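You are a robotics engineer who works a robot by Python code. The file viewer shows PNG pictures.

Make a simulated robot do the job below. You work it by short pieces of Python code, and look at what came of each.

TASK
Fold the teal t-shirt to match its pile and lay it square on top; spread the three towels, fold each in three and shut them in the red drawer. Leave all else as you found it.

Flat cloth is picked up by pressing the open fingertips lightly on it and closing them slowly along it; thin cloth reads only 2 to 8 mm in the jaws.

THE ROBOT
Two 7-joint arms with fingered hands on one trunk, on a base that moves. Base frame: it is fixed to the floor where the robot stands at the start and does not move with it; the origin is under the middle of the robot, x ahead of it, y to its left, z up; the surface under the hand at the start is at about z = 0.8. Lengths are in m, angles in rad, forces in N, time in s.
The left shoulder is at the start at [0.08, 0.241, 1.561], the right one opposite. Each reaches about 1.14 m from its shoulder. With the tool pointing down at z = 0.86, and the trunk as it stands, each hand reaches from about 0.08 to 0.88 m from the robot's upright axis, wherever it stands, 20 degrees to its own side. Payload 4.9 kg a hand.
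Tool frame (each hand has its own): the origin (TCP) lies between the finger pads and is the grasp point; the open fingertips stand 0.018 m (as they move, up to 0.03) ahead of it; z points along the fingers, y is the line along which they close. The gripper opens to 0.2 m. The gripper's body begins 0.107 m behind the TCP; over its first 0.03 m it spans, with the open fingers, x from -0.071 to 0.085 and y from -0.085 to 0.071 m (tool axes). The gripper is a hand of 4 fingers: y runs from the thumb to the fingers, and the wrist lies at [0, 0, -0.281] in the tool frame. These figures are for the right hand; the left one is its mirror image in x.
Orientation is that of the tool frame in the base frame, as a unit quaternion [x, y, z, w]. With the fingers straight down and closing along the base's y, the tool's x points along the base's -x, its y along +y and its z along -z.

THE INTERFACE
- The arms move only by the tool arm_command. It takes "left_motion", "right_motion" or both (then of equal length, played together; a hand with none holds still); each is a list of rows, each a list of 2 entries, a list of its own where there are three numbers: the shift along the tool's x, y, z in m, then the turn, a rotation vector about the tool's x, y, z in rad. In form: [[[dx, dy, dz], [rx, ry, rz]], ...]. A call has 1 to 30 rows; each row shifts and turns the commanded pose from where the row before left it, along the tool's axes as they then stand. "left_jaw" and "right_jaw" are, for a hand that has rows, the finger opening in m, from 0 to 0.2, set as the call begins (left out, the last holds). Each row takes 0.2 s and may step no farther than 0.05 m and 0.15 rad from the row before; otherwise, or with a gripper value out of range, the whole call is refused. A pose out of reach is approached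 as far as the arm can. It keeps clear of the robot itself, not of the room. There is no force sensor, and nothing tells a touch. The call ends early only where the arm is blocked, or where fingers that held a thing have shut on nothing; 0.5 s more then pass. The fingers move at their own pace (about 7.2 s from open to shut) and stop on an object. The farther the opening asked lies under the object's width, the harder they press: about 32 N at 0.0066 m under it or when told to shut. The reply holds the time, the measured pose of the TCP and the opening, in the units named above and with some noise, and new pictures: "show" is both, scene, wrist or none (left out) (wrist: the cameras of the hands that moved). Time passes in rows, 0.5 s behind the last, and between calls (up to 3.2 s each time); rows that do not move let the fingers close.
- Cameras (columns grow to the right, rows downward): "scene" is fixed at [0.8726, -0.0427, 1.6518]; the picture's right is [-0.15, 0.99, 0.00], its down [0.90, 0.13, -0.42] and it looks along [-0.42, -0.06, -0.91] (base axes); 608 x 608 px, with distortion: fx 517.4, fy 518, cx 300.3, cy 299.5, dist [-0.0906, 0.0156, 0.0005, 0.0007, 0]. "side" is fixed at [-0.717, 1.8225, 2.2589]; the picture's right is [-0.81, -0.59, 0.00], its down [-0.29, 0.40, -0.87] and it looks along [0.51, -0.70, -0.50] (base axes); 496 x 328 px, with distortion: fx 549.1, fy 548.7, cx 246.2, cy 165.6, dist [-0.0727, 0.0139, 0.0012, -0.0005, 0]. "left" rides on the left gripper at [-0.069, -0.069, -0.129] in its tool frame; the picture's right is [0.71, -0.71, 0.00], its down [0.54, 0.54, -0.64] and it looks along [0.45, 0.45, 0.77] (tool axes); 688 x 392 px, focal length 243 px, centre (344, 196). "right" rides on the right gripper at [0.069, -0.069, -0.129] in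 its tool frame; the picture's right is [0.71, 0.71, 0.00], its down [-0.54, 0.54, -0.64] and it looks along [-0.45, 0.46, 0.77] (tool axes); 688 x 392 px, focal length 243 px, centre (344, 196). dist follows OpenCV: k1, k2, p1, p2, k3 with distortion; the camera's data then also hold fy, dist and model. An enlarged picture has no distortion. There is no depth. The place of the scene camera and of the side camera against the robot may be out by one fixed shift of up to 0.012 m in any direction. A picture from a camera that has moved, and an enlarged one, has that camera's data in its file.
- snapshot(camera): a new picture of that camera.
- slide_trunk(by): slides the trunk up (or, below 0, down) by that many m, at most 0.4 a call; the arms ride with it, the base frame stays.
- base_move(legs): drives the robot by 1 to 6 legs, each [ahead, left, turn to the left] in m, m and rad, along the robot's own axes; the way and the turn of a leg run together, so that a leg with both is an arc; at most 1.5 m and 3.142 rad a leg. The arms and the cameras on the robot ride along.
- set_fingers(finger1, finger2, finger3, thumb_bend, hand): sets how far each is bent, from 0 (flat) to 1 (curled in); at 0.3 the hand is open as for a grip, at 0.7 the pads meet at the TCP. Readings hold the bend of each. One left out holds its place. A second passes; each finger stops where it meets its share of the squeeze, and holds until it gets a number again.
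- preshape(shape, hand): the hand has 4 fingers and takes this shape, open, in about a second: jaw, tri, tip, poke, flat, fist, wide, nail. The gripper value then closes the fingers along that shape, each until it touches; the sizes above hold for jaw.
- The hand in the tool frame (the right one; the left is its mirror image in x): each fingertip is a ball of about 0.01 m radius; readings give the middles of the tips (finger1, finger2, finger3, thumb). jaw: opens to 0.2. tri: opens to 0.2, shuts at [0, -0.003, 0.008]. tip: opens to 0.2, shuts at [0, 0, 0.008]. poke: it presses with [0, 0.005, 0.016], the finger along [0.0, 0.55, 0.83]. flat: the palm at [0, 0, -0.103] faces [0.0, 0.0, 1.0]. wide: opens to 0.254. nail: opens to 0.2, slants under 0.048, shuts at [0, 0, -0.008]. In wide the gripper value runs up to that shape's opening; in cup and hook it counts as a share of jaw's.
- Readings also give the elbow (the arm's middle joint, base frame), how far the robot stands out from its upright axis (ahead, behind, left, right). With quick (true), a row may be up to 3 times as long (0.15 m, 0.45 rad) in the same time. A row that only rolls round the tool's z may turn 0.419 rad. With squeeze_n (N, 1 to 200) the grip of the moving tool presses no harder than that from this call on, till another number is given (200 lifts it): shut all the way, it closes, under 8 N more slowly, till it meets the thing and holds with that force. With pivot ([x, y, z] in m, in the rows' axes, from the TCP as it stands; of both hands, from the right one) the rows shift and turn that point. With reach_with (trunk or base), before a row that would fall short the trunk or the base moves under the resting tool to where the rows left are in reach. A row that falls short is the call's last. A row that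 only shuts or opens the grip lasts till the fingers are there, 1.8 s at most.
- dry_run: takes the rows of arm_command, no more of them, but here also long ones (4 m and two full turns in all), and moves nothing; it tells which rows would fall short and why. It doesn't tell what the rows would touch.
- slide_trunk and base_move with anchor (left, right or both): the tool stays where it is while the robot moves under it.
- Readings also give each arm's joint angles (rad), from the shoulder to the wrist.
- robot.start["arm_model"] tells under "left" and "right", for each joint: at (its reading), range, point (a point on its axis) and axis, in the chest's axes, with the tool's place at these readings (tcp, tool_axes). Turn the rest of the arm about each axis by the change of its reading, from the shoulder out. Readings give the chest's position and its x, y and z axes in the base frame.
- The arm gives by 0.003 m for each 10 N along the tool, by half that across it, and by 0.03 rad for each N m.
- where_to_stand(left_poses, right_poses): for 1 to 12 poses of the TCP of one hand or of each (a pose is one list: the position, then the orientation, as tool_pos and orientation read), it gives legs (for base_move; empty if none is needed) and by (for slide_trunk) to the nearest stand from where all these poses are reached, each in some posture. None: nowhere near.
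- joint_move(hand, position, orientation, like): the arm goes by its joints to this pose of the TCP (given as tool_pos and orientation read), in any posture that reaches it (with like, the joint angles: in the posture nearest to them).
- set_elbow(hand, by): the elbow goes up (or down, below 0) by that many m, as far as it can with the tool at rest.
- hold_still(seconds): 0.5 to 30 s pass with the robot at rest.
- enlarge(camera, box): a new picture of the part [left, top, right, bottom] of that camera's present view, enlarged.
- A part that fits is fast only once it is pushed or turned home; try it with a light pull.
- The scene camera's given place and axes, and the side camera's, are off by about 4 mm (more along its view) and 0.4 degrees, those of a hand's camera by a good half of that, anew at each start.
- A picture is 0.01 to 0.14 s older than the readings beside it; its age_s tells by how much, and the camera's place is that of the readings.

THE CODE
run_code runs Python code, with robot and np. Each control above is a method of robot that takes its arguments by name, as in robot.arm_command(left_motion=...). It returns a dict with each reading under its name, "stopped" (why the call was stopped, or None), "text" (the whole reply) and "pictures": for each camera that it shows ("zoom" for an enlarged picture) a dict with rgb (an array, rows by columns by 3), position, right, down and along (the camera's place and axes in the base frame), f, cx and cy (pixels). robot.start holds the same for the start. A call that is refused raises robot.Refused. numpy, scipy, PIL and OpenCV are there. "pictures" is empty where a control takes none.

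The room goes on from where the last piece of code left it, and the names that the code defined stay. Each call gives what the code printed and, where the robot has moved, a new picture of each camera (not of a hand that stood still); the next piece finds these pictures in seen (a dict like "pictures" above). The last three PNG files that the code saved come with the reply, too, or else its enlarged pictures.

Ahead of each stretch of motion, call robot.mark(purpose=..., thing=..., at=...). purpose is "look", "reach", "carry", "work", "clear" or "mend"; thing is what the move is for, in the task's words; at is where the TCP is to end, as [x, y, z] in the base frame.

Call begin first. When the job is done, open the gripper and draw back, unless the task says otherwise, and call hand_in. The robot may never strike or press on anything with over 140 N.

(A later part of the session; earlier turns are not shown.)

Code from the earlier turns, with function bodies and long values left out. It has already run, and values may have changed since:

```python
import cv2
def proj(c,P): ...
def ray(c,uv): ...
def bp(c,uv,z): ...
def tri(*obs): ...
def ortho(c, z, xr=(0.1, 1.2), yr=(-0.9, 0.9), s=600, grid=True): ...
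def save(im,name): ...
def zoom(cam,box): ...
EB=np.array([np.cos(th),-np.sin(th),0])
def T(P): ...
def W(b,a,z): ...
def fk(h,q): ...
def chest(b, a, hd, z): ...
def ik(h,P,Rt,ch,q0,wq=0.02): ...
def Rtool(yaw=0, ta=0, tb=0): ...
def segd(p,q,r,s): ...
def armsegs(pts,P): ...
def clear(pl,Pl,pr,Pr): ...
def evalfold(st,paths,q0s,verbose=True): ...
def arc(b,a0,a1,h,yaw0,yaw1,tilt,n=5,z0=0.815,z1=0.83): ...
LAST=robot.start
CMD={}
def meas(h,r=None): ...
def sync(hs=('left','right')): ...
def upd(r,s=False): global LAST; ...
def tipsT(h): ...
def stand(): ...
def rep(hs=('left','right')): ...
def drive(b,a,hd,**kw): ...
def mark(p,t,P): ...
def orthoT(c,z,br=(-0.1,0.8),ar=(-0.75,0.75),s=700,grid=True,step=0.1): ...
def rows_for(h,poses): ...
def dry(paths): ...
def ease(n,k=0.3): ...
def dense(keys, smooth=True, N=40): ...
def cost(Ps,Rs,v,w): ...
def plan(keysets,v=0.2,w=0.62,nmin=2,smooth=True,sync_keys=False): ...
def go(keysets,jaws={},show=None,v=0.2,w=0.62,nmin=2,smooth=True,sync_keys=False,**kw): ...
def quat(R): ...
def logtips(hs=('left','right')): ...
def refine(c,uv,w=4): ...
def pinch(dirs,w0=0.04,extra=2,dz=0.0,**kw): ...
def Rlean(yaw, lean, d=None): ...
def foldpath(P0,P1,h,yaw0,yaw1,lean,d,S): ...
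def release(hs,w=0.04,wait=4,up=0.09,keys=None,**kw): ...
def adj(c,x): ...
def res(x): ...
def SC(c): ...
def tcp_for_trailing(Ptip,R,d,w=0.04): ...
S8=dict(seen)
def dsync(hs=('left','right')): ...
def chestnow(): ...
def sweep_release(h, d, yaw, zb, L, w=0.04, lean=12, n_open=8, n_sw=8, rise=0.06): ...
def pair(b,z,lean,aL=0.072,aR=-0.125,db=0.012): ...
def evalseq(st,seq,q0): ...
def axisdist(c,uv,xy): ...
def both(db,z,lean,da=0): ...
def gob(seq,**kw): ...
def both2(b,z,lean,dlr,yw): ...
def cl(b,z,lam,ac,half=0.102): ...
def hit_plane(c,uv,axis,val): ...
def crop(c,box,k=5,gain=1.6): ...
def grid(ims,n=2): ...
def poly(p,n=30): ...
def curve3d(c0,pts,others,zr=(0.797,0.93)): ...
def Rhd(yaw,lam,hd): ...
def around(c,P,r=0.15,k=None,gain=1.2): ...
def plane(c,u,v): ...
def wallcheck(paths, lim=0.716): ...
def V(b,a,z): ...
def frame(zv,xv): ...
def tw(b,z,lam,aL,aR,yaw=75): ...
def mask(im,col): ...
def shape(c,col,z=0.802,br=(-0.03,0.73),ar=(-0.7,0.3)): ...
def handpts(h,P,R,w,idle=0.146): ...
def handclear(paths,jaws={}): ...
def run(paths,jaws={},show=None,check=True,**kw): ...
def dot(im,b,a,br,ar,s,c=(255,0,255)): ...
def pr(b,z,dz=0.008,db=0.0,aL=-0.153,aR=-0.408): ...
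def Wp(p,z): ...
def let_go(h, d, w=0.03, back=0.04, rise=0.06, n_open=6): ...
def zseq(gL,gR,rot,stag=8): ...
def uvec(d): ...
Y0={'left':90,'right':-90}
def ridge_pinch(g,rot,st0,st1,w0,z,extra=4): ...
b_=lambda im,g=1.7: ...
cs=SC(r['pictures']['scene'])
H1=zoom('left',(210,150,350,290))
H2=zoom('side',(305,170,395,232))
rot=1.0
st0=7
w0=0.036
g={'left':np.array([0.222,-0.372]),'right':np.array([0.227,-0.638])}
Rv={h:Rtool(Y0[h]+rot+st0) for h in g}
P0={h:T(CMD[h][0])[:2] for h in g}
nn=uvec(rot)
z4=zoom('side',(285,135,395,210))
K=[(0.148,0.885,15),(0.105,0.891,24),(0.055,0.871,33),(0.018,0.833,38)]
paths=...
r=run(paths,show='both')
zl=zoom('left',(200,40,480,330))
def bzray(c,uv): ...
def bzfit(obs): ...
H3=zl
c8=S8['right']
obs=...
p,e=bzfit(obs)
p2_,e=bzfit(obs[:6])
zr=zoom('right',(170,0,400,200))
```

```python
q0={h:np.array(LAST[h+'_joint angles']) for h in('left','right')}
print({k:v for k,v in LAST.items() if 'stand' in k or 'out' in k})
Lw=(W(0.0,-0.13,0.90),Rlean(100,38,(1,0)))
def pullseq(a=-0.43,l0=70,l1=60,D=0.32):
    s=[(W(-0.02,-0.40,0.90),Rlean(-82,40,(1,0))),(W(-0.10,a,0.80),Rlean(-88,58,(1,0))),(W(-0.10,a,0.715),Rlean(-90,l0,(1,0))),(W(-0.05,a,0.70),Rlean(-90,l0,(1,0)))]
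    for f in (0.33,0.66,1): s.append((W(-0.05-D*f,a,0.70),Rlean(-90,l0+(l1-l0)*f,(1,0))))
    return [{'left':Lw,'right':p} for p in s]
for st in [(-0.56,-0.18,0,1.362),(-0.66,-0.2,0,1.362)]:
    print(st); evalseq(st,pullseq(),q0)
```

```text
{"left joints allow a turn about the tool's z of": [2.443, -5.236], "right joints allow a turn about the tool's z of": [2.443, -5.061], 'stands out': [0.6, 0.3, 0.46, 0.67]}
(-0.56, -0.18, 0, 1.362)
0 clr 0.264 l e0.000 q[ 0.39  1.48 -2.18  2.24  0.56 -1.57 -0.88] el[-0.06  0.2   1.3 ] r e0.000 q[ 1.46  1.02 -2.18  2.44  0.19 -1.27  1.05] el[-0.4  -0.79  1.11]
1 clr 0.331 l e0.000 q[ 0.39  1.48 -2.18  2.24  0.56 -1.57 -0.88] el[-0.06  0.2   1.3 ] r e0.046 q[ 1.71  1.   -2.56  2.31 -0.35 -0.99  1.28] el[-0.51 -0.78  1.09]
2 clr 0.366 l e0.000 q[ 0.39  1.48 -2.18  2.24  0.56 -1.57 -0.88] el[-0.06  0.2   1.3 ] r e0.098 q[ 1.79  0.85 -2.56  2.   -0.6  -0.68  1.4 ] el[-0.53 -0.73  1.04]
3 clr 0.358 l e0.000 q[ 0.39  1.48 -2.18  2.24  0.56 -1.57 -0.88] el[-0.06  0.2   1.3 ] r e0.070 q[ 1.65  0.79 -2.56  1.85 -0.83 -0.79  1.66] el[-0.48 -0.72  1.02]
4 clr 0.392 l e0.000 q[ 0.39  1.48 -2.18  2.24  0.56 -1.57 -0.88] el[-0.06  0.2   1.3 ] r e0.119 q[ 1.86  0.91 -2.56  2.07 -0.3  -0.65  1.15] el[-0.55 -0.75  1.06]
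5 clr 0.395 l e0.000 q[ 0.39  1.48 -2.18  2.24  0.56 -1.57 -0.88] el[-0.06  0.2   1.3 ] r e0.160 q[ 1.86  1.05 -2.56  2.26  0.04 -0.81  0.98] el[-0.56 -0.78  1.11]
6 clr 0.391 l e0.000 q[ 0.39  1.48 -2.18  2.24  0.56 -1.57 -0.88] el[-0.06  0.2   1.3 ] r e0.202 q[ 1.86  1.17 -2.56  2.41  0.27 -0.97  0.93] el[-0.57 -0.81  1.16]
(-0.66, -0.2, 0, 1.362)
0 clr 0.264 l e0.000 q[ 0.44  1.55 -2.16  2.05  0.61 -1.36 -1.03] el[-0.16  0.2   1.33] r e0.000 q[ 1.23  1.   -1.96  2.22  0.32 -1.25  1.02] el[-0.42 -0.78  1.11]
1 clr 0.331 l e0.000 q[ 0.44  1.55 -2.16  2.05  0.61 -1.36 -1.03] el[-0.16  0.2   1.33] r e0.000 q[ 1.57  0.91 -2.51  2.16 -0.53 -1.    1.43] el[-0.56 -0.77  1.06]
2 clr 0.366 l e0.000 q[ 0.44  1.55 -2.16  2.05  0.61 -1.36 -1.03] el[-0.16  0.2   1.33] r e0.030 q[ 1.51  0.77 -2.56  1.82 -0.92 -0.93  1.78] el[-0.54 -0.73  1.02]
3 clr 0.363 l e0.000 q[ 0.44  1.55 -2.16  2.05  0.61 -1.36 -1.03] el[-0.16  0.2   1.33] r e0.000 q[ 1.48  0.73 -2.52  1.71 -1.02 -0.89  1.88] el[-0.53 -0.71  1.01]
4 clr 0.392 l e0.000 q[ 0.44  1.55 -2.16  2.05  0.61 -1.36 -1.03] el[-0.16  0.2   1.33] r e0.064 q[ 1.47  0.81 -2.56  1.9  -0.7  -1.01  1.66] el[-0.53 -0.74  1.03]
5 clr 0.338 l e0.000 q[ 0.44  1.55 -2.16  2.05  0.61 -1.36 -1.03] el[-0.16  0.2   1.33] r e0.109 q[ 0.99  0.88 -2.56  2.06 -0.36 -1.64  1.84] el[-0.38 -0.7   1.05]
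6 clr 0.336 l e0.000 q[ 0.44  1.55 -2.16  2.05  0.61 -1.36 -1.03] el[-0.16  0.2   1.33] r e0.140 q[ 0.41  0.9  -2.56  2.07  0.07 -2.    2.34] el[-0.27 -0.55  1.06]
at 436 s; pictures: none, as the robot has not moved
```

```python
def pullseq2(st,a=-0.42,l0=65,l1=58,D=0.32):
    db,da=st[0]+0.54,st[1]+0.438
    Lw=(W(-0.012+db,-0.37+da,0.90),Rlean(100,38,(1,0)))
    s=[(W(-0.008+db,-0.637+da,0.90),Rlean(-80,38,(1,0))),(W(-0.18,a,0.80),Rlean(-88,55,(1,0))),(W(-0.11,a,0.725),Rlean(-90,l0,(1,0))),(W(-0.052,a,0.70),Rlean(-90,l0,(1,0)))]
    for f in (0.33,0.66,1): s.append((W(-0.052-D*f,a,0.70),Rlean(-90,l0+(l1-l0)*f,(1,0))))
    return [{'left':Lw,'right':p} for p in s]
for st in [(-0.88,-0.25,0,1.362),(-0.95,-0.25,0,1.362),(-0.88,-0.40,0,1.362)]:
    print(st); evalseq(st,pullseq2(st),q0)
```

```text
(-0.88, -0.25, 0, 1.362)
0 clr 0.266 l e0.000 q[ 0.41  1.47 -2.22  2.32  0.52 -1.62 -0.83] el[-0.38  0.14  1.29] r e0.000 q[ 1.41  1.01 -2.16  2.45  0.23 -1.32  1.04] el[-0.71 -0.85  1.11]
1 clr 0.236 l e0.000 q[ 0.41  1.47 -2.22  2.32  0.52 -1.62 -0.83] el[-0.38  0.14  1.29] r e0.000 q[ 1.22  0.74 -2.08  1.91 -0.24 -1.01  1.21] el[-0.67 -0.75  1.02]
2 clr 0.245 l e0.000 q[ 0.41  1.47 -2.22  2.32  0.52 -1.62 -0.83] el[-0.38  0.14  1.29] r e0.000 q[ 1.08  0.58 -1.96  1.52 -0.64 -0.76  1.48] el[-0.66 -0.68  0.98]
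3 clr 0.256 l e0.000 q[ 0.41  1.47 -2.22  2.32  0.52 -1.62 -0.83] el[-0.38  0.14  1.29] r e0.000 q[ 0.85  0.61 -1.78  1.28 -0.66 -0.67  1.6 ] el[-0.6  -0.65  0.99]
4 clr 0.254 l e0.000 q[ 0.41  1.47 -2.22  2.32  0.52 -1.62 -0.83] el[-0.38  0.14  1.29] r e0.000 q[ 1.13  0.64 -2.13  1.57 -0.64 -0.84  1.59] el[-0.66 -0.7   0.99]
5 clr 0.271 l e0.000 q[ 0.41  1.47 -2.22  2.32  0.52 -1.62 -0.83] el[-0.38  0.14  1.29] r e0.000 q[ 1.31  0.71 -2.42  1.78 -0.68 -0.99  1.64] el[-0.7  -0.75  1.01]
6 clr 0.282 l e0.000 q[ 0.41  1.47 -2.22  2.32  0.52 -1.62 -0.83] el[-0.38  0.14  1.29] r e0.029 q[ 1.18  0.83 -2.56  1.95 -0.55 -1.27  1.74] el[-0.66 -0.77  1.04]
(-0.95, -0.25, 0, 1.362)
0 clr 0.266 l e0.000 q[ 0.41  1.47 -2.22  2.32  0.52 -1.62 -0.83] el[-0.45  0.14  1.29] r e0.000 q[ 1.41  1.01 -2.16  2.45  0.23 -1.32  1.04] el[-0.78 -0.85  1.11]
1 clr 0.245 l e0.000 q[ 0.41  1.47 -2.22  2.32  0.52 -1.62 -0.83] el[-0.45  0.14  1.29] r e0.000 q[ 1.03  0.78 -1.92  1.75 -0.16 -0.95  1.23] el[-0.68 -0.73  1.04]
2 clr 0.251 l e0.000 q[ 0.41  1.47 -2.22  2.32  0.52 -1.62 -0.83] el[-0.45  0.14  1.29] r e0.000 q[ 0.83  0.66 -1.79  1.33 -0.59 -0.71  1.56] el[-0.66 -0.66  1.  ]
3 clr 0.277 l e0.000 q[ 0.41  1.47 -2.22  2.32  0.52 -1.62 -0.83] el[-0.45  0.14  1.29] r e0.000 q[ 0.6   0.7  -1.65  1.04 -0.63 -0.6   1.72] el[-0.61 -0.62  1.02]
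4 clr 0.249 l e0.000 q[ 0.41  1.47 -2.22  2.32  0.52 -1.62 -0.83] el[-0.45  0.14  1.29] r e0.000 q[ 0.92  0.68 -1.95  1.4  -0.57 -0.77  1.61] el[-0.68 -0.68  1.01]
5 clr 0.256 l e0.000 q[ 0.41  1.47 -2.22  2.32  0.52 -1.62 -0.83] el[-0.45  0.14  1.29] r e0.000 q[ 1.15  0.72 -2.24  1.66 -0.59 -0.93  1.63] el[-0.73 -0.73  1.01]
6 clr 0.278 l e0.000 q[ 0.41  1.47 -2.22  2.32  0.52 -1.62 -0.83] el[-0.45  0.14  1.29] r e0.000 q[ 1.3   0.77 -2.5   1.86 -0.64 -1.08  1.68] el[-0.77 -0.76  1.02]
(-0.88, -0.4, 0, 1.362)
0 clr 0.266 l e0.000 q[ 0.41  1.47 -2.22  2.32  0.52 -1.62 -0.83] el[-0.38 -0.01  1.29] r e0.000 q[ 1.41  1.01 -2.16  2.45  0.23 -1.32  1.04] el[-0.71 -1.    1.11]
1 clr 0.087 l e0.000 q[ 0.41  1.47 -2.22  2.32  0.52 -1.62 -0.83] el[-0.38 -0.01  1.29] r e0.000 q[ 0.78  0.67 -1.91  1.8  -0.3  -1.22  1.35] el[-0.58 -0.8   1.  ]
2 clr 0.105 l e0.000 q[ 0.41  1.47 -2.22  2.32  0.52 -1.62 -0.83] el[-0.38 -0.01  1.29] r e0.000 q[ 0.59  0.63 -1.84  1.39 -0.59 -1.02  1.67] el[-0.56 -0.75  1.  ]
3 clr 0.128 l e0.000 q[ 0.41  1.47 -2.22  2.32  0.52 -1.62 -0.83] el[-0.38 -0.01  1.29] r e0.000 q[ 0.4   0.68 -1.72  1.15 -0.57 -0.9   1.77] el[-0.53 -0.71  1.01]
4 clr 0.125 l e0.000 q[ 0.41  1.47 -2.22  2.32  0.52 -1.62 -0.83] el[-0.38 -0.01  1.29] r e0.000 q[ 0.64  0.63 -1.96  1.45 -0.57 -1.08  1.71] el[-0.57 -0.76  0.99]
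5 clr 0.157 l e0.000 q[ 0.41  1.47 -2.22  2.32  0.52 -1.62 -0.83] el[-0.38 -0.01  1.29] r e0.000 q[ 0.8   0.64 -2.22  1.67 -0.59 -1.26  1.73] el[-0.6  -0.79  0.99]
6 clr 0.201 l e0.000 q[ 0.41  1.47 -2.22  2.32  0.52 -1.62 -0.83] el[-0.38 -0.01  1.29] r e0.000 q[ 0.88  0.64 -2.45  1.83 -0.62 -1.44  1.78] el[-0.62 -0.81  0.99]
at 436 s; pictures: none, as the robot has not moved
```

```python
mark('clear','red towel',W(-0.01,-0.372,0.90))
paths={h:let_go(h,tuple(-uvec(5))) for h in('left','right')}
r=run(paths,{'left':0.03,'right':0.03},show='both'); rep()
S32=dict(r['pictures'])
mark('reach','red drawer',W(-0.052,-0.414,0.70))
r=drive(-0.96,-0.27,0); dsync(); rep()
S33=dict(r['pictures'])
Rh=Rlean(-90,66,(1,0)); Pb=W(-0.057,-0.414,0.70)
r=go({'right':[(W(-0.26,-0.43,0.81),Rlean(-86,55,(1,0))),(Pb-Rh[:,2]*0.075,Rh)]},jaws={'right':0.045},v=0.2,show='both'); rep()
cs=SC(S33['scene'])
save(b_(orthoT(cs,0.803,(-0.1,0.5),(-0.75,0.35),1000,step=0.05),1.2),'b.png')
shape(cs,'red',br=(-0.02,0.3),ar=(-0.7,-0.2));
H4=r['pictures']['right']; save(b_(H4['rgb'],1.4),'a.png')
```

```text
t 438.7 stand [-0.54  -0.438  0.44   1.362]
left T [-0.0105 -0.3741  0.9027] err(b,a,z) [-0.0003 -0.0007  0.0005] rot err 0.005 w 0.0307 bend [0.0, 0.64, 0.0, 0.64] q [0.414, 1.471, -2.203, 2.323, 0.522, -1.635, -0.838] el [-0.04 -0.05  1.29]
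right T [-0.0053 -0.6412  0.9025] err(b,a,z) [-0.0001 -0.0008  0.0003] rot err 0.006 w 0.0301 bend [0.0, 0.64, 0.0, 0.64] q [1.408, 1.021, -2.147, 2.454, 0.241, -1.318, 1.035] el [-0.37 -1.04  1.11]
t 441.8 stand [-0.961 -0.274 -0.076  1.362]
left T [-0.4313 -0.2091  0.9028] err(b,a,z) [-0.0003 -0.      0.0002] rot err 0.000 w 0.0307 bend [0.0, 0.64, 0.0, 0.64] q [0.414, 1.471, -2.203, 2.325, 0.522, -1.635, -0.838] el [-0.46  0.11  1.29]
right T [-0.4278 -0.4761  0.9028] err(b,a,z) [-0.0003 -0.     -0.0002] rot err 0.000 w 0.0301 bend [0.0, 0.64, 0.0, 0.64] q [1.408, 1.021, -2.147, 2.454, 0.241, -1.318, 1.035] el [-0.79 -0.87  1.11]
Traceback (most recent call last):
  File "code147", line 10, in <module>
    r=go({'right':[(W(-0.26,-0.43,0.81),Rlean(-86,55,(1,0))),(Pb-Rh[:,2]*0.075,Rh)]},jaws={'right':0.045},v=0.2,show='both'); rep()
  File "code13", line 55, in go
    return run(plan(keysets,v,w,nmin,smooth,sync_keys),jaws,show,**kw)
  File "code106", line 24, in run
    if m<0.005: raise RuntimeError('hands too close %.3f'%m)
                ^^^^^^^^^^^^^^^^^^^^^^^^^^^^^^^^^^^^^^^^^^^^
RuntimeError: hands too close -0.008
at 442 s; pictures: scene, right, left, side
```

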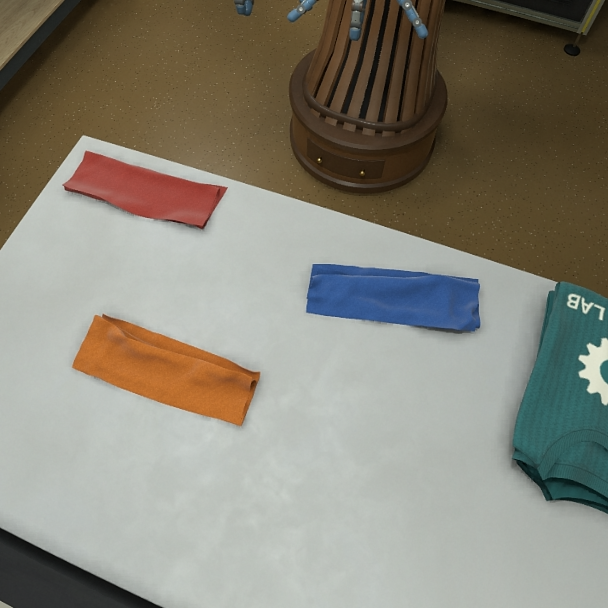

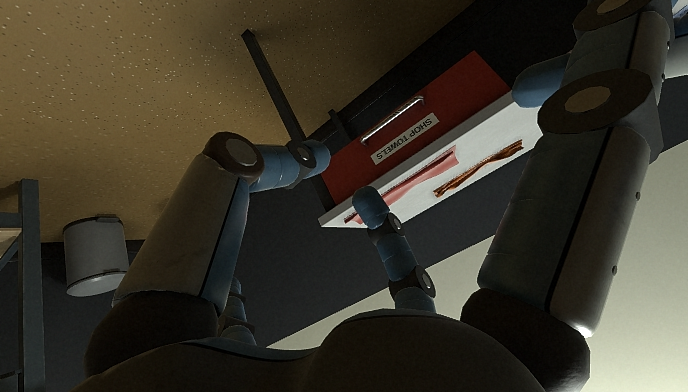

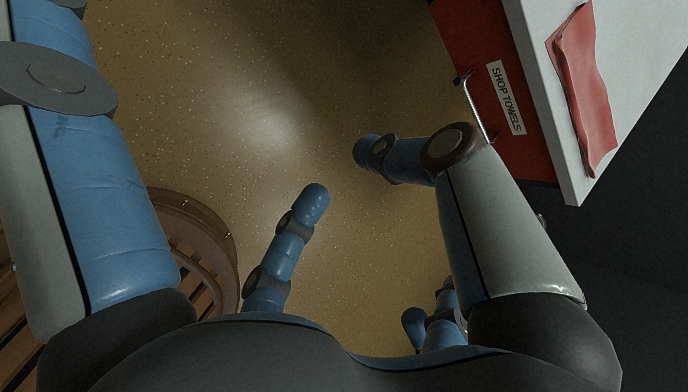

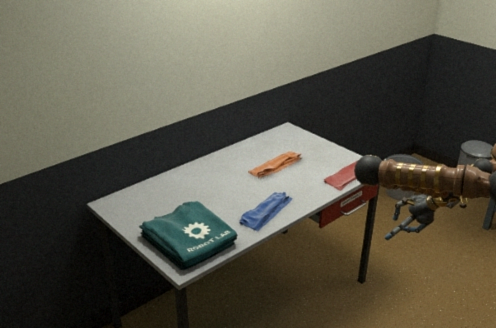

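```python
cs=SC(S33['scene'])
shape(cs,'red',br=(-0.02,0.3),ar=(-0.7,-0.2));
H5=zoom('right',(310,40,530,230)); H6=zoom('left',(420,30,600,210))
save(b_(H5['rgb'],1.6),'a.png'); save(b_(H6['rgb'],1.6),'b.png')
save(b_(orthoT(cs,0.803,(-0.1,0.5),(-0.75,0.35),1000,step=0.05),1.2),'c.png')
```

```text
red area 0.0331 hull 0.0366 rect [117. 332.] ang 87.4 box [[0.11500000208616257, -0.33500000834465027], [0.12999999523162842, -0.6669999957084656], [0.013000000268220901, -0.671999990940094], [-0.0020000000949949026, -0.3400000035762787]]
at 442 s; pictures: a.png, b.png, c.png
```

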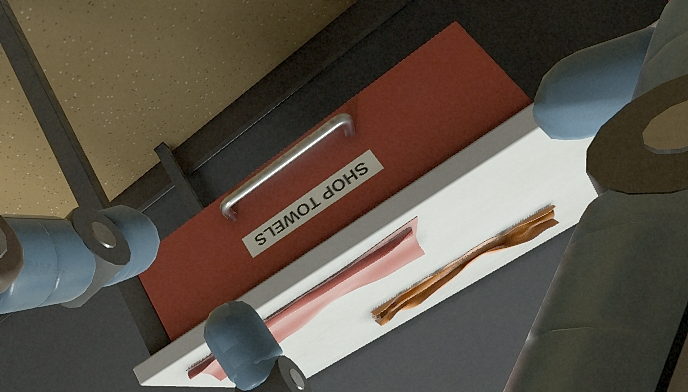

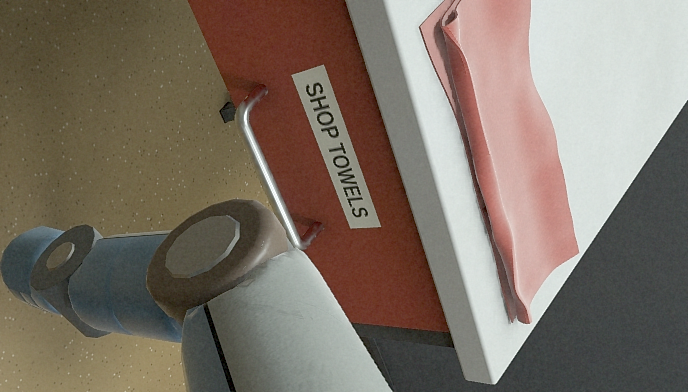

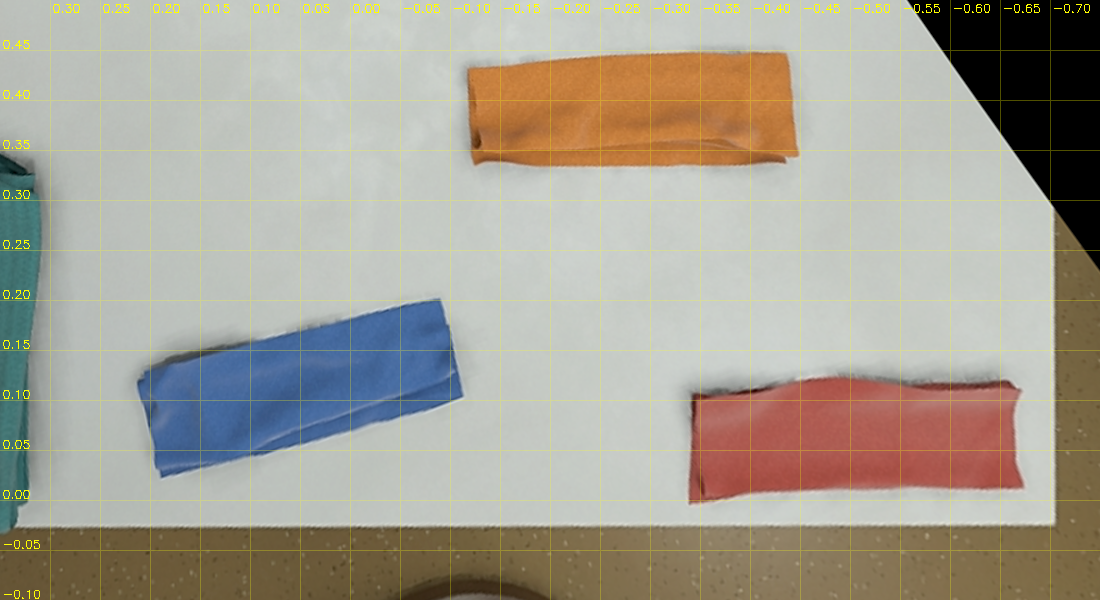

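```python
obs2=obs[:6]+[(H5,(245,188)),(H5,(322,131)),(H6,(252,145)),(H6,(286,219))]
p,e=bzfit(obs2); print(p,e)
for c,uv in [(H5,(226,205)),(H5,(346,119)),(H6,(243,112)),(H6,(301,247))]: print(hit_plane(c,uv,0,p[0]).round(4))
for c,uv in [(H5,(231,218)),(H5,(350,134)),(H6,(263,92)),(H6,(318,228))]: print('root',hit_plane(c,uv,2,p[1]).round(4))
for c,uv in [(H5,(457,20)),(H5,(531,99)),(H5,(168,342)),(H6,(447,331)),(H6,(355,323))]: print('panel',hit_plane(c,uv,0,-0.018).round(4))
for c,uv in [(H5,(133,369)),(H5,(141,385)),(H6,(466,381)),(H6,(495,384))]: print('table',hit_plane(c,uv,0,-0.027).round(4))
Rh=Rlean(-90,66,(1,0)); Pb=W(p[0],-0.414,p[1])
keys={'right':[(W(-0.36,-0.475,0.85),Rlean(-82,46,(1,0))),(W(-0.24,-0.44,0.785),Rlean(-87,60,(1,0))),(Pb-Rh[:,2]*0.075,Rh)],
      'left':[(W(-0.40,-0.16,0.94),Rlean(115,25,(1,0))),(W(-0.39,-0.14,0.97),Rlean(148,8,(1,0))),(W(-0.39,-0.16,0.97),Rtool(180))]}
paths=plan(keys,v=0.2); print(handclear(paths,{'right':0.045,'left':0.04}),len(paths['left']))
r=run(paths,{'right':0.045,'left':0.04},show='both'); rep()
H4=r['pictures']['right']; save(b_(H4['rgb'],1.4),'a.png')
```

```text
[-0.0573  0.6808] [0.0033, 0.0037, 0.0002, 0.0016, 0.0041, 0.0048, 0.0019, 0.0017, 0.001, 0.0015]
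[-0.0573 -0.5004  0.6816]
[-0.0573 -0.3476  0.6843]
[-0.0573 -0.3405  0.6877]
[-0.0573 -0.4998  0.6853]
root [-0.022  -0.5081  0.6808]
root [-0.0168 -0.3471  0.6808]
root [-0.0178 -0.3455  0.6808]
root [-0.0206 -0.5057  0.6808]
panel [-0.018  -0.1999  0.647 ]
panel [-0.018  -0.2007  0.766 ]
panel [-0.018  -0.6554  0.7669]
panel [-0.018  -0.6503  0.766 ]
panel [-0.018  -0.6524  0.675 ]
table [-0.027  -0.7108  0.7741]
table [-0.027  -0.71    0.7975]
table [-0.027  -0.7167  0.7742]
table [-0.027  -0.7137  0.7988]
0.010027036201008059 17
t 446.4 stand [-0.961 -0.274 -0.076  1.363]
left T [-0.3903 -0.1603  0.97  ] err(b,a,z) [-0.0003 -0.0003  0.    ] rot err 0.003 w 0.0403 bend [0.0, 0.62, 0.0, 0.62] q [0.744, 1.346, -1.677, 2.059, 1.318, -1.583, -0.243] el [-0.53  0.23  1.26]
right T [-0.1256 -0.4143  0.7108] err(b,a,z) [ 0.0002 -0.0003 -0.0005] rot err 0.004 w 0.0448 bend [0.0, 0.61, 0.0, 0.61] q [0.789, 0.496, -1.592, 1.286, -0.7, -0.637, 1.442] el [-0.71 -0.64  0.97]
at 446 s; pictures: scene, right, left, side, a.png
```

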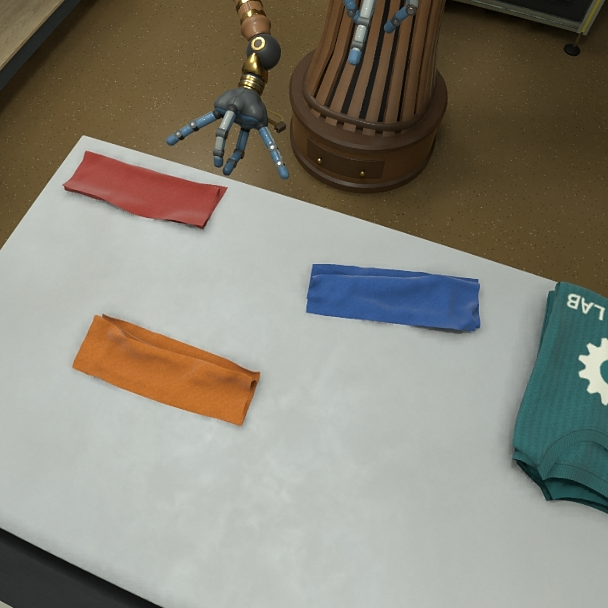

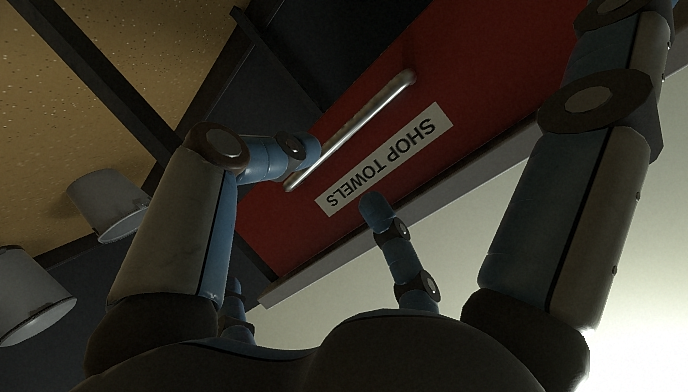

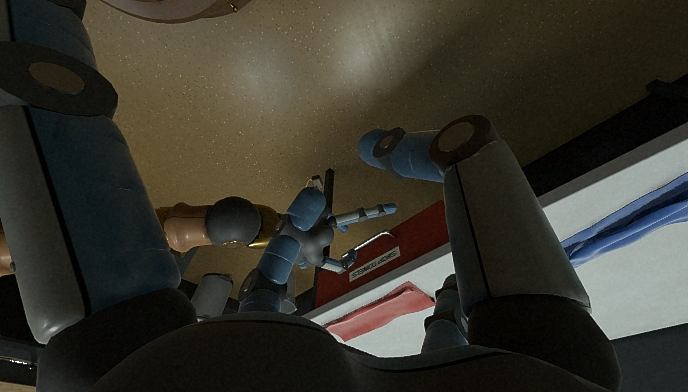

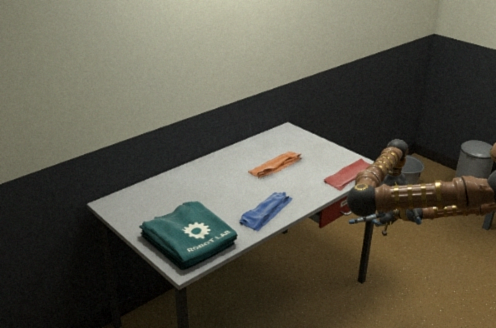

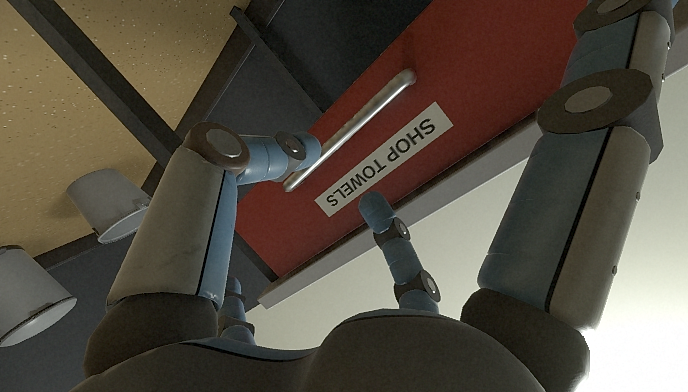

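```python
H7=zoom('right',(260,50,470,220)); H8=zoom('left',(320,190,460,300))
save(b_(H7['rgb'],1.5),'a.png'); save(b_(H8['rgb'],1.5),'b.png')
p,e=bzfit([(H4,(335,140)),(H4,(390,91)),(H5,(245,188)),(H5,(322,131)),(H6,(252,145)),(H6,(286,219))]); print(p,e)
for uv in [(287,187),(409,76)]: print(hit_plane(H4,uv,0,p[0]))
```

```text
[-0.0525  0.6773] [0.0004, 0.0012, 0.0011, 0.001, 0.0005, 0.0009]
[-0.0525 -0.5037  0.6784]
[-0.0525 -0.3448  0.68  ]
at 446 s; pictures: a.png, b.png
```

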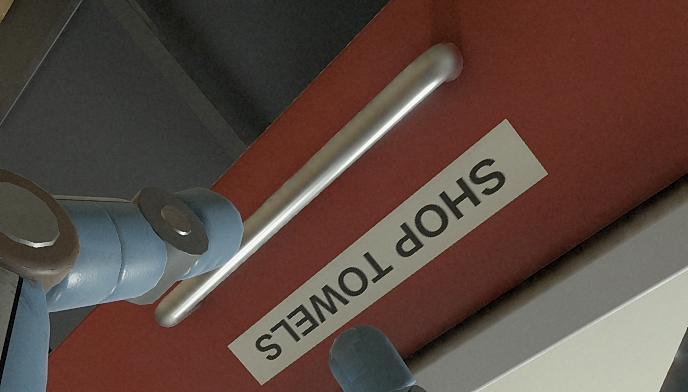

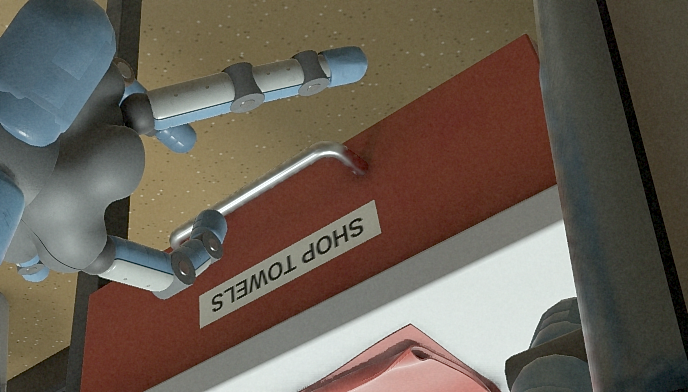

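```python
p,e=bzfit([(H7,(265,224)),(H7,(400,95)),(H8,(240,197)),(H8,(310,158)),(H5,(245,188)),(H5,(322,131)),(H6,(252,145)),(H6,(286,219))]); print(p,e)
for o in [((H7,(507,120)),(H8,(375,199)),(H5,(370,149)),(H6,(291,74))),((H7,(548,175)),(H8,(381,231)),(H5,(384,168)),(H6,(324,65))),((H7,(228,347)),(H8,(200,296)),(H5,(242,239)),(H6,(351,228))),((H8,(527,34)),(H5,(457,20)))]:
    q,e=tri(*o); print(T(q),e)
# bar diameter
d=np.linalg.norm(W(p[0],-0.40,p[1])-np.array(H7['position'])); print('dia',d*30/H7['f'])
```

```text
[-0.0531  0.6781] [0.001, 0.0001, 0.0008, 0.0015, 0.0015, 0.0013, 0.0003, 0.0008]
[-0.0161 -0.3399  0.7102] [0.0007, 0.001, 0.0006, 0.0018]
[-0.0167 -0.3405  0.7383] [0.0004, 0.0007, 0.0005, 0.0012]
[-0.0174 -0.5111  0.7106] [0.0004, 0.0014, 0.001, 0.0006]
[-0.0139 -0.1987  0.6455] [0.0008, 0.0008]
dia 0.012118854058584871
at 446 s; pictures: none, as the robot has not moved
```

```python
Rh=Rlean(-90,70,(1,0)); Pb=W(-0.053,-0.425,0.678); Pg=Pb+Rh[:,2]*0.0045
mark('reach','red drawer',Pg)
r=go({'right':[(Pg-Rh[:,2]*0.035,Rh),(Pg,Rh)]},jaws={'right':0.026},v=0.07); rep(('right',))
r=run({'right':[CMD['right']]*6},{'right':0.0},squeeze_n=20,show='wrist'); rep(('right',)); print(LAST['right_fingertips'])
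save(b_(r['pictures']['right']['rgb'],1.5),'a.png')
mark('work','red drawer',Pg+V(-0.22,0,0))
r=go({'right':[(Pg+V(-0.22,0,0),Rlean(-90,64,(1,0)))]},v=0.1,show='both'); rep(('right',)); print(LAST['right_fingertips'])
z4=zoom('side',(290,160,440,260)); save(b_(z4['rgb'],1.3),'b.png')
z1=zoom('scene',(70,60,330,260)); save(b_(z1['rgb'],1.3),'c.png')
```

```text
t 448.5 stand [-0.961 -0.274 -0.076  1.363]
right T [-0.0482 -0.4245  0.6763] err(b,a,z) [ 0.0005  0.0005 -0.0002] rot err 0.003 w 0.0273 bend [0.0, 0.65, 0.0, 0.64] q [0.401, 0.602, -1.349, 0.815, -1.077, -0.503, 1.976] el [-0.63 -0.58  1.  ]
t 451.0 stand [-0.961 -0.274 -0.076  1.363]
right T [-0.0475 -0.4246  0.6756] err(b,a,z) [ 0.0013  0.0004 -0.0009] rot err 0.002 w 0.0 bend [0.24, 0.71, 0.25, 0.7] q [0.398, 0.604, -1.347, 0.812, -1.075, -0.503, 1.977] el [-0.63 -0.58  1.  ]
[[0.1188, 0.0002, 0.0045], [0.0002, 0.0047, 0.0064], [-0.1183, 0.0001, 0.0056], [0.0002, -0.0064, 0.0067]]
t 454.4 stand [-0.961 -0.274 -0.076  1.362]
right T [-0.2686 -0.4248  0.6756] err(b,a,z) [ 0.0002  0.0002 -0.0009] rot err 0.003 w 0.0 bend [0.26, 0.71, 0.26, 0.7] q [1.408, 0.429, -2.187, 1.546, -0.827, -0.693, 1.45] el [-0.83 -0.67  0.95]
[[0.116, 0.0002, 0.0063], [0.0003, 0.0046, 0.0075], [-0.116, -0.0009, 0.0065], [0.0002, -0.0064, 0.0067]]
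at 454 s; pictures: scene, right, side, a.png, b.png, c.png
```

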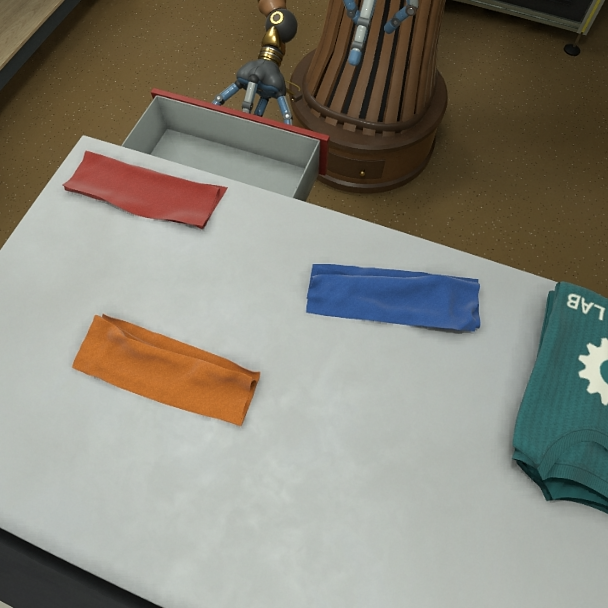

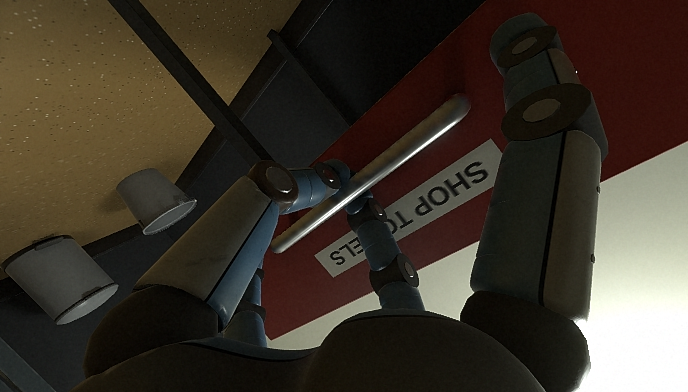

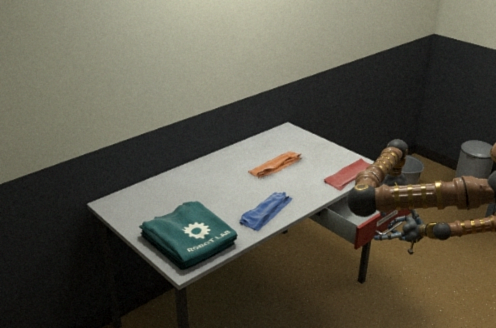

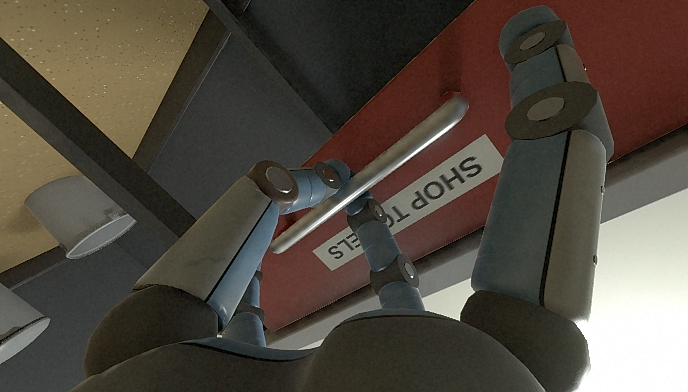

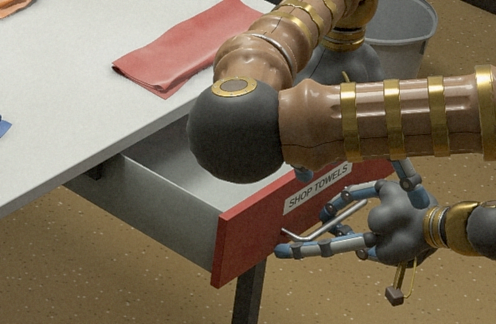

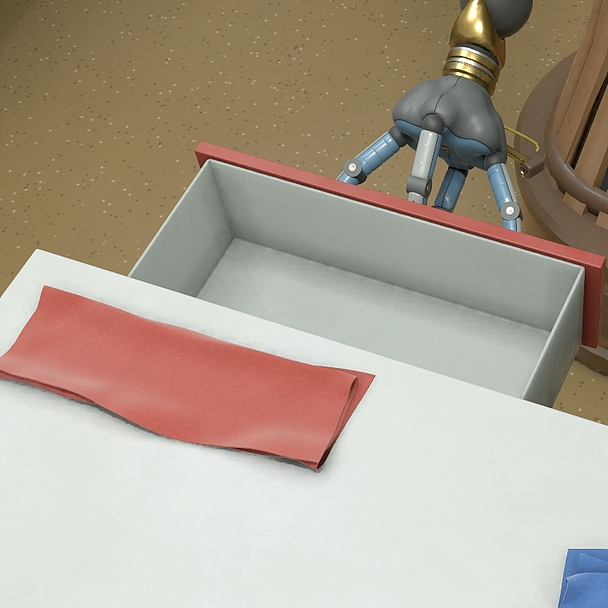

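```python
Zs=SC(z1)
for uv in [(213,160),(584,268),(236,237),(550,332)]: print(uv,hit_plane(Zs,uv,0,-0.016-0.22+0.022).round(4))
for uv in [(196,152),(603,268),(201,142),(606,257)]: print(uv,hit_plane(Zs,uv,2,0.766).round(4))
zr=zoom('right',(160,0,480,200)); save(b_(zr['rgb'],2.6),'a.png')
save(b_(H4['rgb'],2.4),'b.png')
print(T(np.array(zr['position'])))
```

```text
(213, 160) [-0.214  -0.6213  0.7735]
(584, 268) [-0.214  -0.2118  0.7738]
(236, 237) [-0.214  -0.6234  0.6638]
(550, 332) [-0.214  -0.2466  0.6635]
(196, 152) [-0.2245 -0.649   0.766 ]
(603, 268) [-0.2276 -0.1964  0.766 ]
(201, 142) [-0.2393 -0.651   0.766 ]
(606, 257) [-0.2421 -0.1983  0.766 ]
[-0.415  -0.356   0.6685]
at 454 s; pictures: a.png, b.png
```

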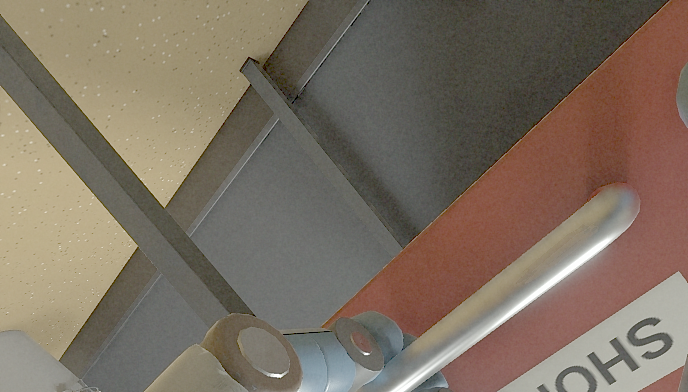

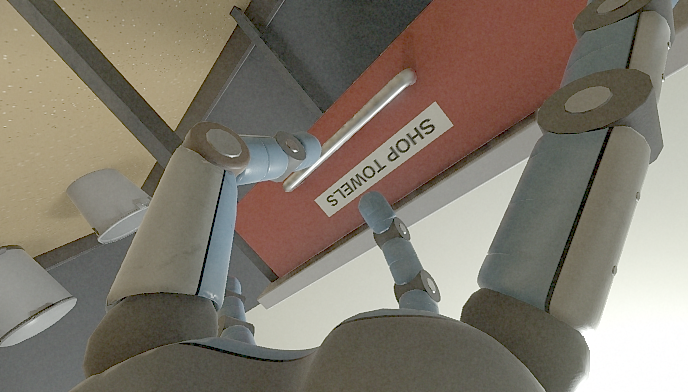

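```python
mark('work','red drawer',Pg+V(-0.31,0,0))
for D,l in [(0.268,61),(0.31,58)]:
    r=go({'right':[(Pg+V(-D,0,0),Rlean(-90,l,(1,0)))]},v=0.05,show='both'); rep(('right',)); print(LAST['right_fingertips'])
    e=(meas('right')[0]-CMD['right'][0])@EB
    if e>0.003: print('resisting',e); break
z1=zoom('scene',(70,40,350,260)); save(b_(z1['rgb'],1.3),'c.png')
z4=zoom('side',(290,160,440,260)); save(b_(z4['rgb'],1.3),'b.png')
```

```text
t 456.0 stand [-0.961 -0.274 -0.076  1.362]
right T [-0.3162 -0.4253  0.6756] err(b,a,z) [ 0.0006 -0.0003 -0.0009] rot err 0.006 w 0.0 bend [0.26, 0.71, 0.26, 0.7] q [1.48, 0.508, -2.344, 1.663, -0.749, -0.799, 1.44] el [-0.84 -0.7   0.96]
[[0.116, 0.0002, 0.0063], [0.0003, 0.0046, 0.0075], [-0.116, -0.0009, 0.0065], [0.0002, -0.0064, 0.0067]]
t 457.5 stand [-0.961 -0.274 -0.076  1.362]
right T [-0.3575 -0.4253  0.6756] err(b,a,z) [ 0.0013 -0.0003 -0.0009] rot err 0.002 w 0.0 bend [0.26, 0.71, 0.26, 0.7] q [1.524, 0.564, -2.454, 1.752, -0.703, -0.878, 1.445] el [-0.85 -0.72  0.97]
[[0.116, 0.0002, 0.0063], [0.0009, 0.0054, 0.0063], [-0.116, -0.0009, 0.0065], [0.0002, -0.0064, 0.0067]]
at 458 s; pictures: scene, right, side, c.png, b.png
```

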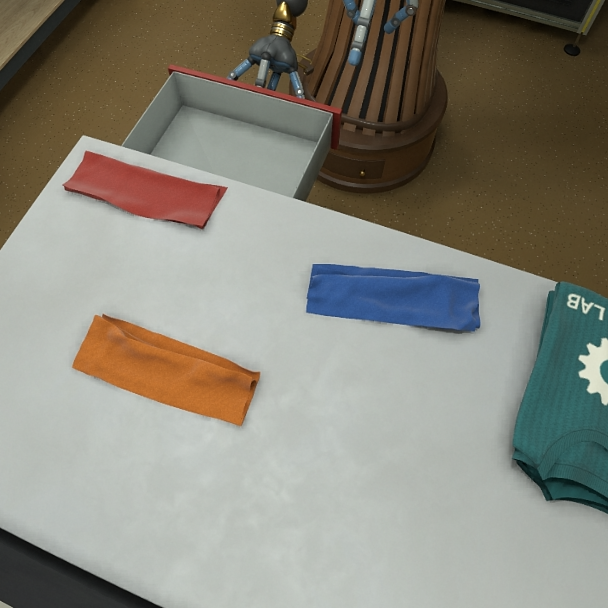

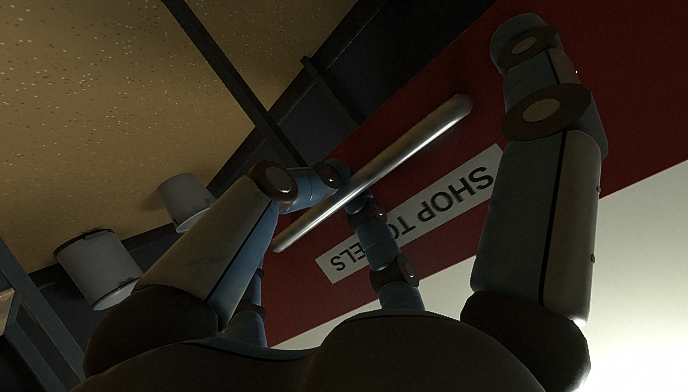

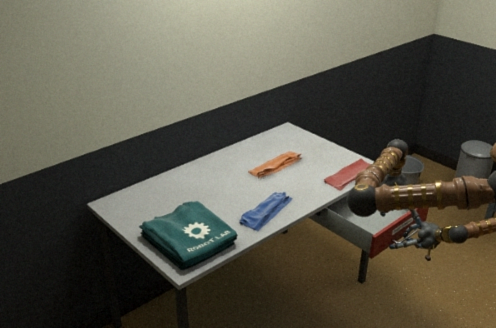

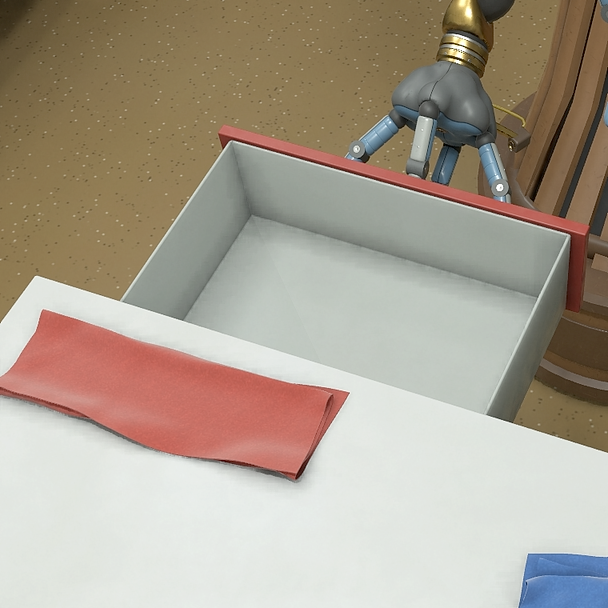

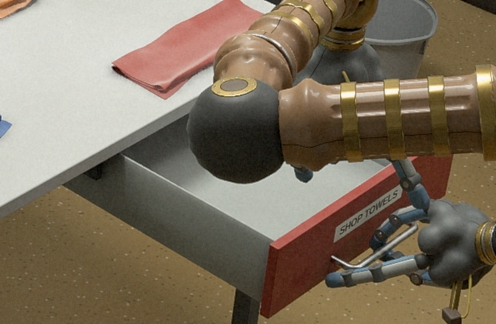

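```python
mark('work','red drawer',Pg+V(-0.34,0,0))
r=go({'right':[(Pg+V(-0.34,0,0),Rlean(-90,54,(1,0)))]},v=0.04); rep(('right',)); print(LAST['right_fingertips'])
# look ahead: stands for picking and placing
def pairpose(b,a,z,half=0.10,rot=0):
    n=uvec(90+rot); c=np.array([b,a])
    return {'left':(Wp(c+n*half,z),Rtool(180+rot)),'right':(Wp(c-n*half,z),Rtool(rot))}
q0={'left':np.array(LAST['left_joint angles']),'right':np.array([0.8,1.1,-1.6,1.7,1.1,-1.5,-0.6])}
place=[pairpose(-0.125,-0.424,0.9),pairpose(-0.125,-0.424,0.675),pairpose(-0.24,-0.424,0.9),pairpose(-0.24,-0.424,0.675)]
print('P'); evalseq((-0.66,-0.40,0,1.362),[pairpose(0.06,-0.5,0.82,0.12)]+place,q0)
print('Q'); evalseq((-0.48,-0.29,0,1.30),[pairpose(0.39,-0.28,0.82,0.12)]+place,q0)
print('B'); evalseq((-0.62,-0.18,0,1.362),[pairpose(0.11,0.05,0.82,0.12,14)]+place,q0)
```

```text
t 458.9 stand [-0.961 -0.274 -0.076  1.362]
right T [-0.3883 -0.4254  0.6751] err(b,a,z) [ 0.0005 -0.0004 -0.0014] rot err 0.004 w 0.0 bend [0.26, 0.71, 0.26, 0.7] q [1.473, 0.632, -2.491, 1.829, -0.6, -0.979, 1.447] el [-0.84 -0.75  0.98]
[[0.116, 0.0002, 0.0063], [0.0009, 0.0054, 0.0063], [-0.116, -0.0009, 0.0065], [0.0002, -0.0064, 0.0067]]
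P
0 clr 0.240 l e0.000 q[ 0.36  1.21 -1.71  1.34  1.24 -1.36 -0.53] el[-0.18 -0.05  1.2 ] r e0.000 q[ 0.74  1.1  -1.64  1.47  1.11 -1.47 -0.8 ] el[-0.26 -0.88  1.16]
1 clr 0.200 l e0.000 q[ 0.68  1.26 -1.81  2.05  1.19 -1.52 -0.16] el[-0.23  0.08  1.22] r e0.000 q[ 0.84  1.07 -1.71  2.09  1.08 -1.7  -0.32] el[-0.29 -0.9   1.15]
2 clr 0.200 l e0.000 q[ 0.64  1.03 -2.06  1.69  0.94 -1.23 -0.27] el[-0.26  0.03  1.12] r e0.000 q[ 0.84  0.89 -1.99  1.73  0.82 -1.36 -0.45] el[-0.33 -0.87  1.07]
3 clr 0.200 l e0.000 q[ 0.73  1.23 -1.91  2.32  1.1  -1.57  0.08] el[-0.24  0.09  1.2 ] r e0.000 q[ 0.94  1.05 -1.87  2.36  1.   -1.74 -0.12] el[-0.32 -0.93  1.13]
4 clr 0.200 l e0.000 q[ 0.72  1.03 -2.24  1.94  0.79 -1.26 -0.03] el[-0.28  0.06  1.11] r e0.000 q[ 0.97  0.92 -2.23  1.97  0.7  -1.36 -0.24] el[-0.36 -0.9   1.07]
Q
0 clr 0.240 l e0.000 q[ 0.26  1.31 -1.59  0.81  1.39 -1.38 -1.  ] el[0.03 0.02 1.19] r e0.000 q[ 0.22  1.25 -1.44  0.79  1.26 -1.44 -1.01] el[ 0.02 -0.58  1.17]
1 clr 0.200 l e0.000 q[ 0.39  1.16 -1.71  2.36  1.19 -1.76  0.38] el[-0.01  0.07  1.12] r e0.016 q[ 1.19  1.39 -1.93  2.56  1.22 -1.54 -0.17] el[-0.2  -0.92  1.21]
2 clr 0.200 l e0.000 q[ 0.44  1.01 -2.12  2.05  0.83 -1.42  0.26] el[-0.05  0.07  1.05] r e0.000 q[ 1.21  1.18 -2.4   2.26  0.71 -1.29 -0.21] el[-0.23 -0.9   1.1 ]
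3 clr 0.200 l e0.000 q[ 0.24  1.13 -1.8   2.53  1.14 -1.8   0.72] el[-0.    0.01  1.1 ] r e0.073 q[ 1.05  1.6  -2.16  2.56  1.32 -1.24 -0.06] el[-0.15 -0.9   1.29]
4 clr 0.200 l e0.000 q[ 0.3   1.02 -2.27  2.19  0.73 -1.43  0.59] el[-0.04  0.03  1.05] r e0.020 q[ 1.52  1.04 -2.56  2.4   0.56 -1.48 -0.34] el[-0.36 -0.9   1.05]
B
0 clr 0.240 l e0.000 q[ 0.94  1.24 -1.8   1.51  1.24 -1.34 -0.68] el[-0.26  0.38  1.21] r e0.000 q[-0.02  1.17 -1.49  0.9   1.21 -1.38 -0.87] el[-0.13 -0.37  1.19]
1 clr 0.200 l e0.000 q[ 0.17  1.2  -1.68  1.82  1.19 -1.56  0.1 ] el[-0.12  0.09  1.2 ] r e0.000 q[ 1.31  1.37 -1.92  2.2   1.2  -1.42 -0.62] el[-0.39 -0.83  1.26]
2 clr 0.200 l e0.000 q[ 0.11  0.98 -1.87  1.46  0.99 -1.26 -0.04] el[-0.17  0.06  1.1 ] r e0.000 q[ 1.26  1.11 -2.2   1.83  0.91 -1.16 -0.71] el[-0.39 -0.78  1.14]
3 clr 0.200 l e0.000 q[ 0.14  1.16 -1.74  2.04  1.14 -1.62  0.36] el[-0.13  0.08  1.18] r e0.000 q[ 1.5   1.41 -2.07  2.46  1.07 -1.4  -0.52] el[-0.47 -0.86  1.27]
4 clr 0.200 l e0.000 q[ 0.12  0.95 -1.99  1.68  0.89 -1.3   0.23] el[-0.18  0.06  1.09] r e0.000 q[ 1.46  1.14 -2.41  2.05  0.74 -1.16 -0.6 ] el[-0.47 -0.81  1.15]
at 459 s; pictures: scene, right, side
```

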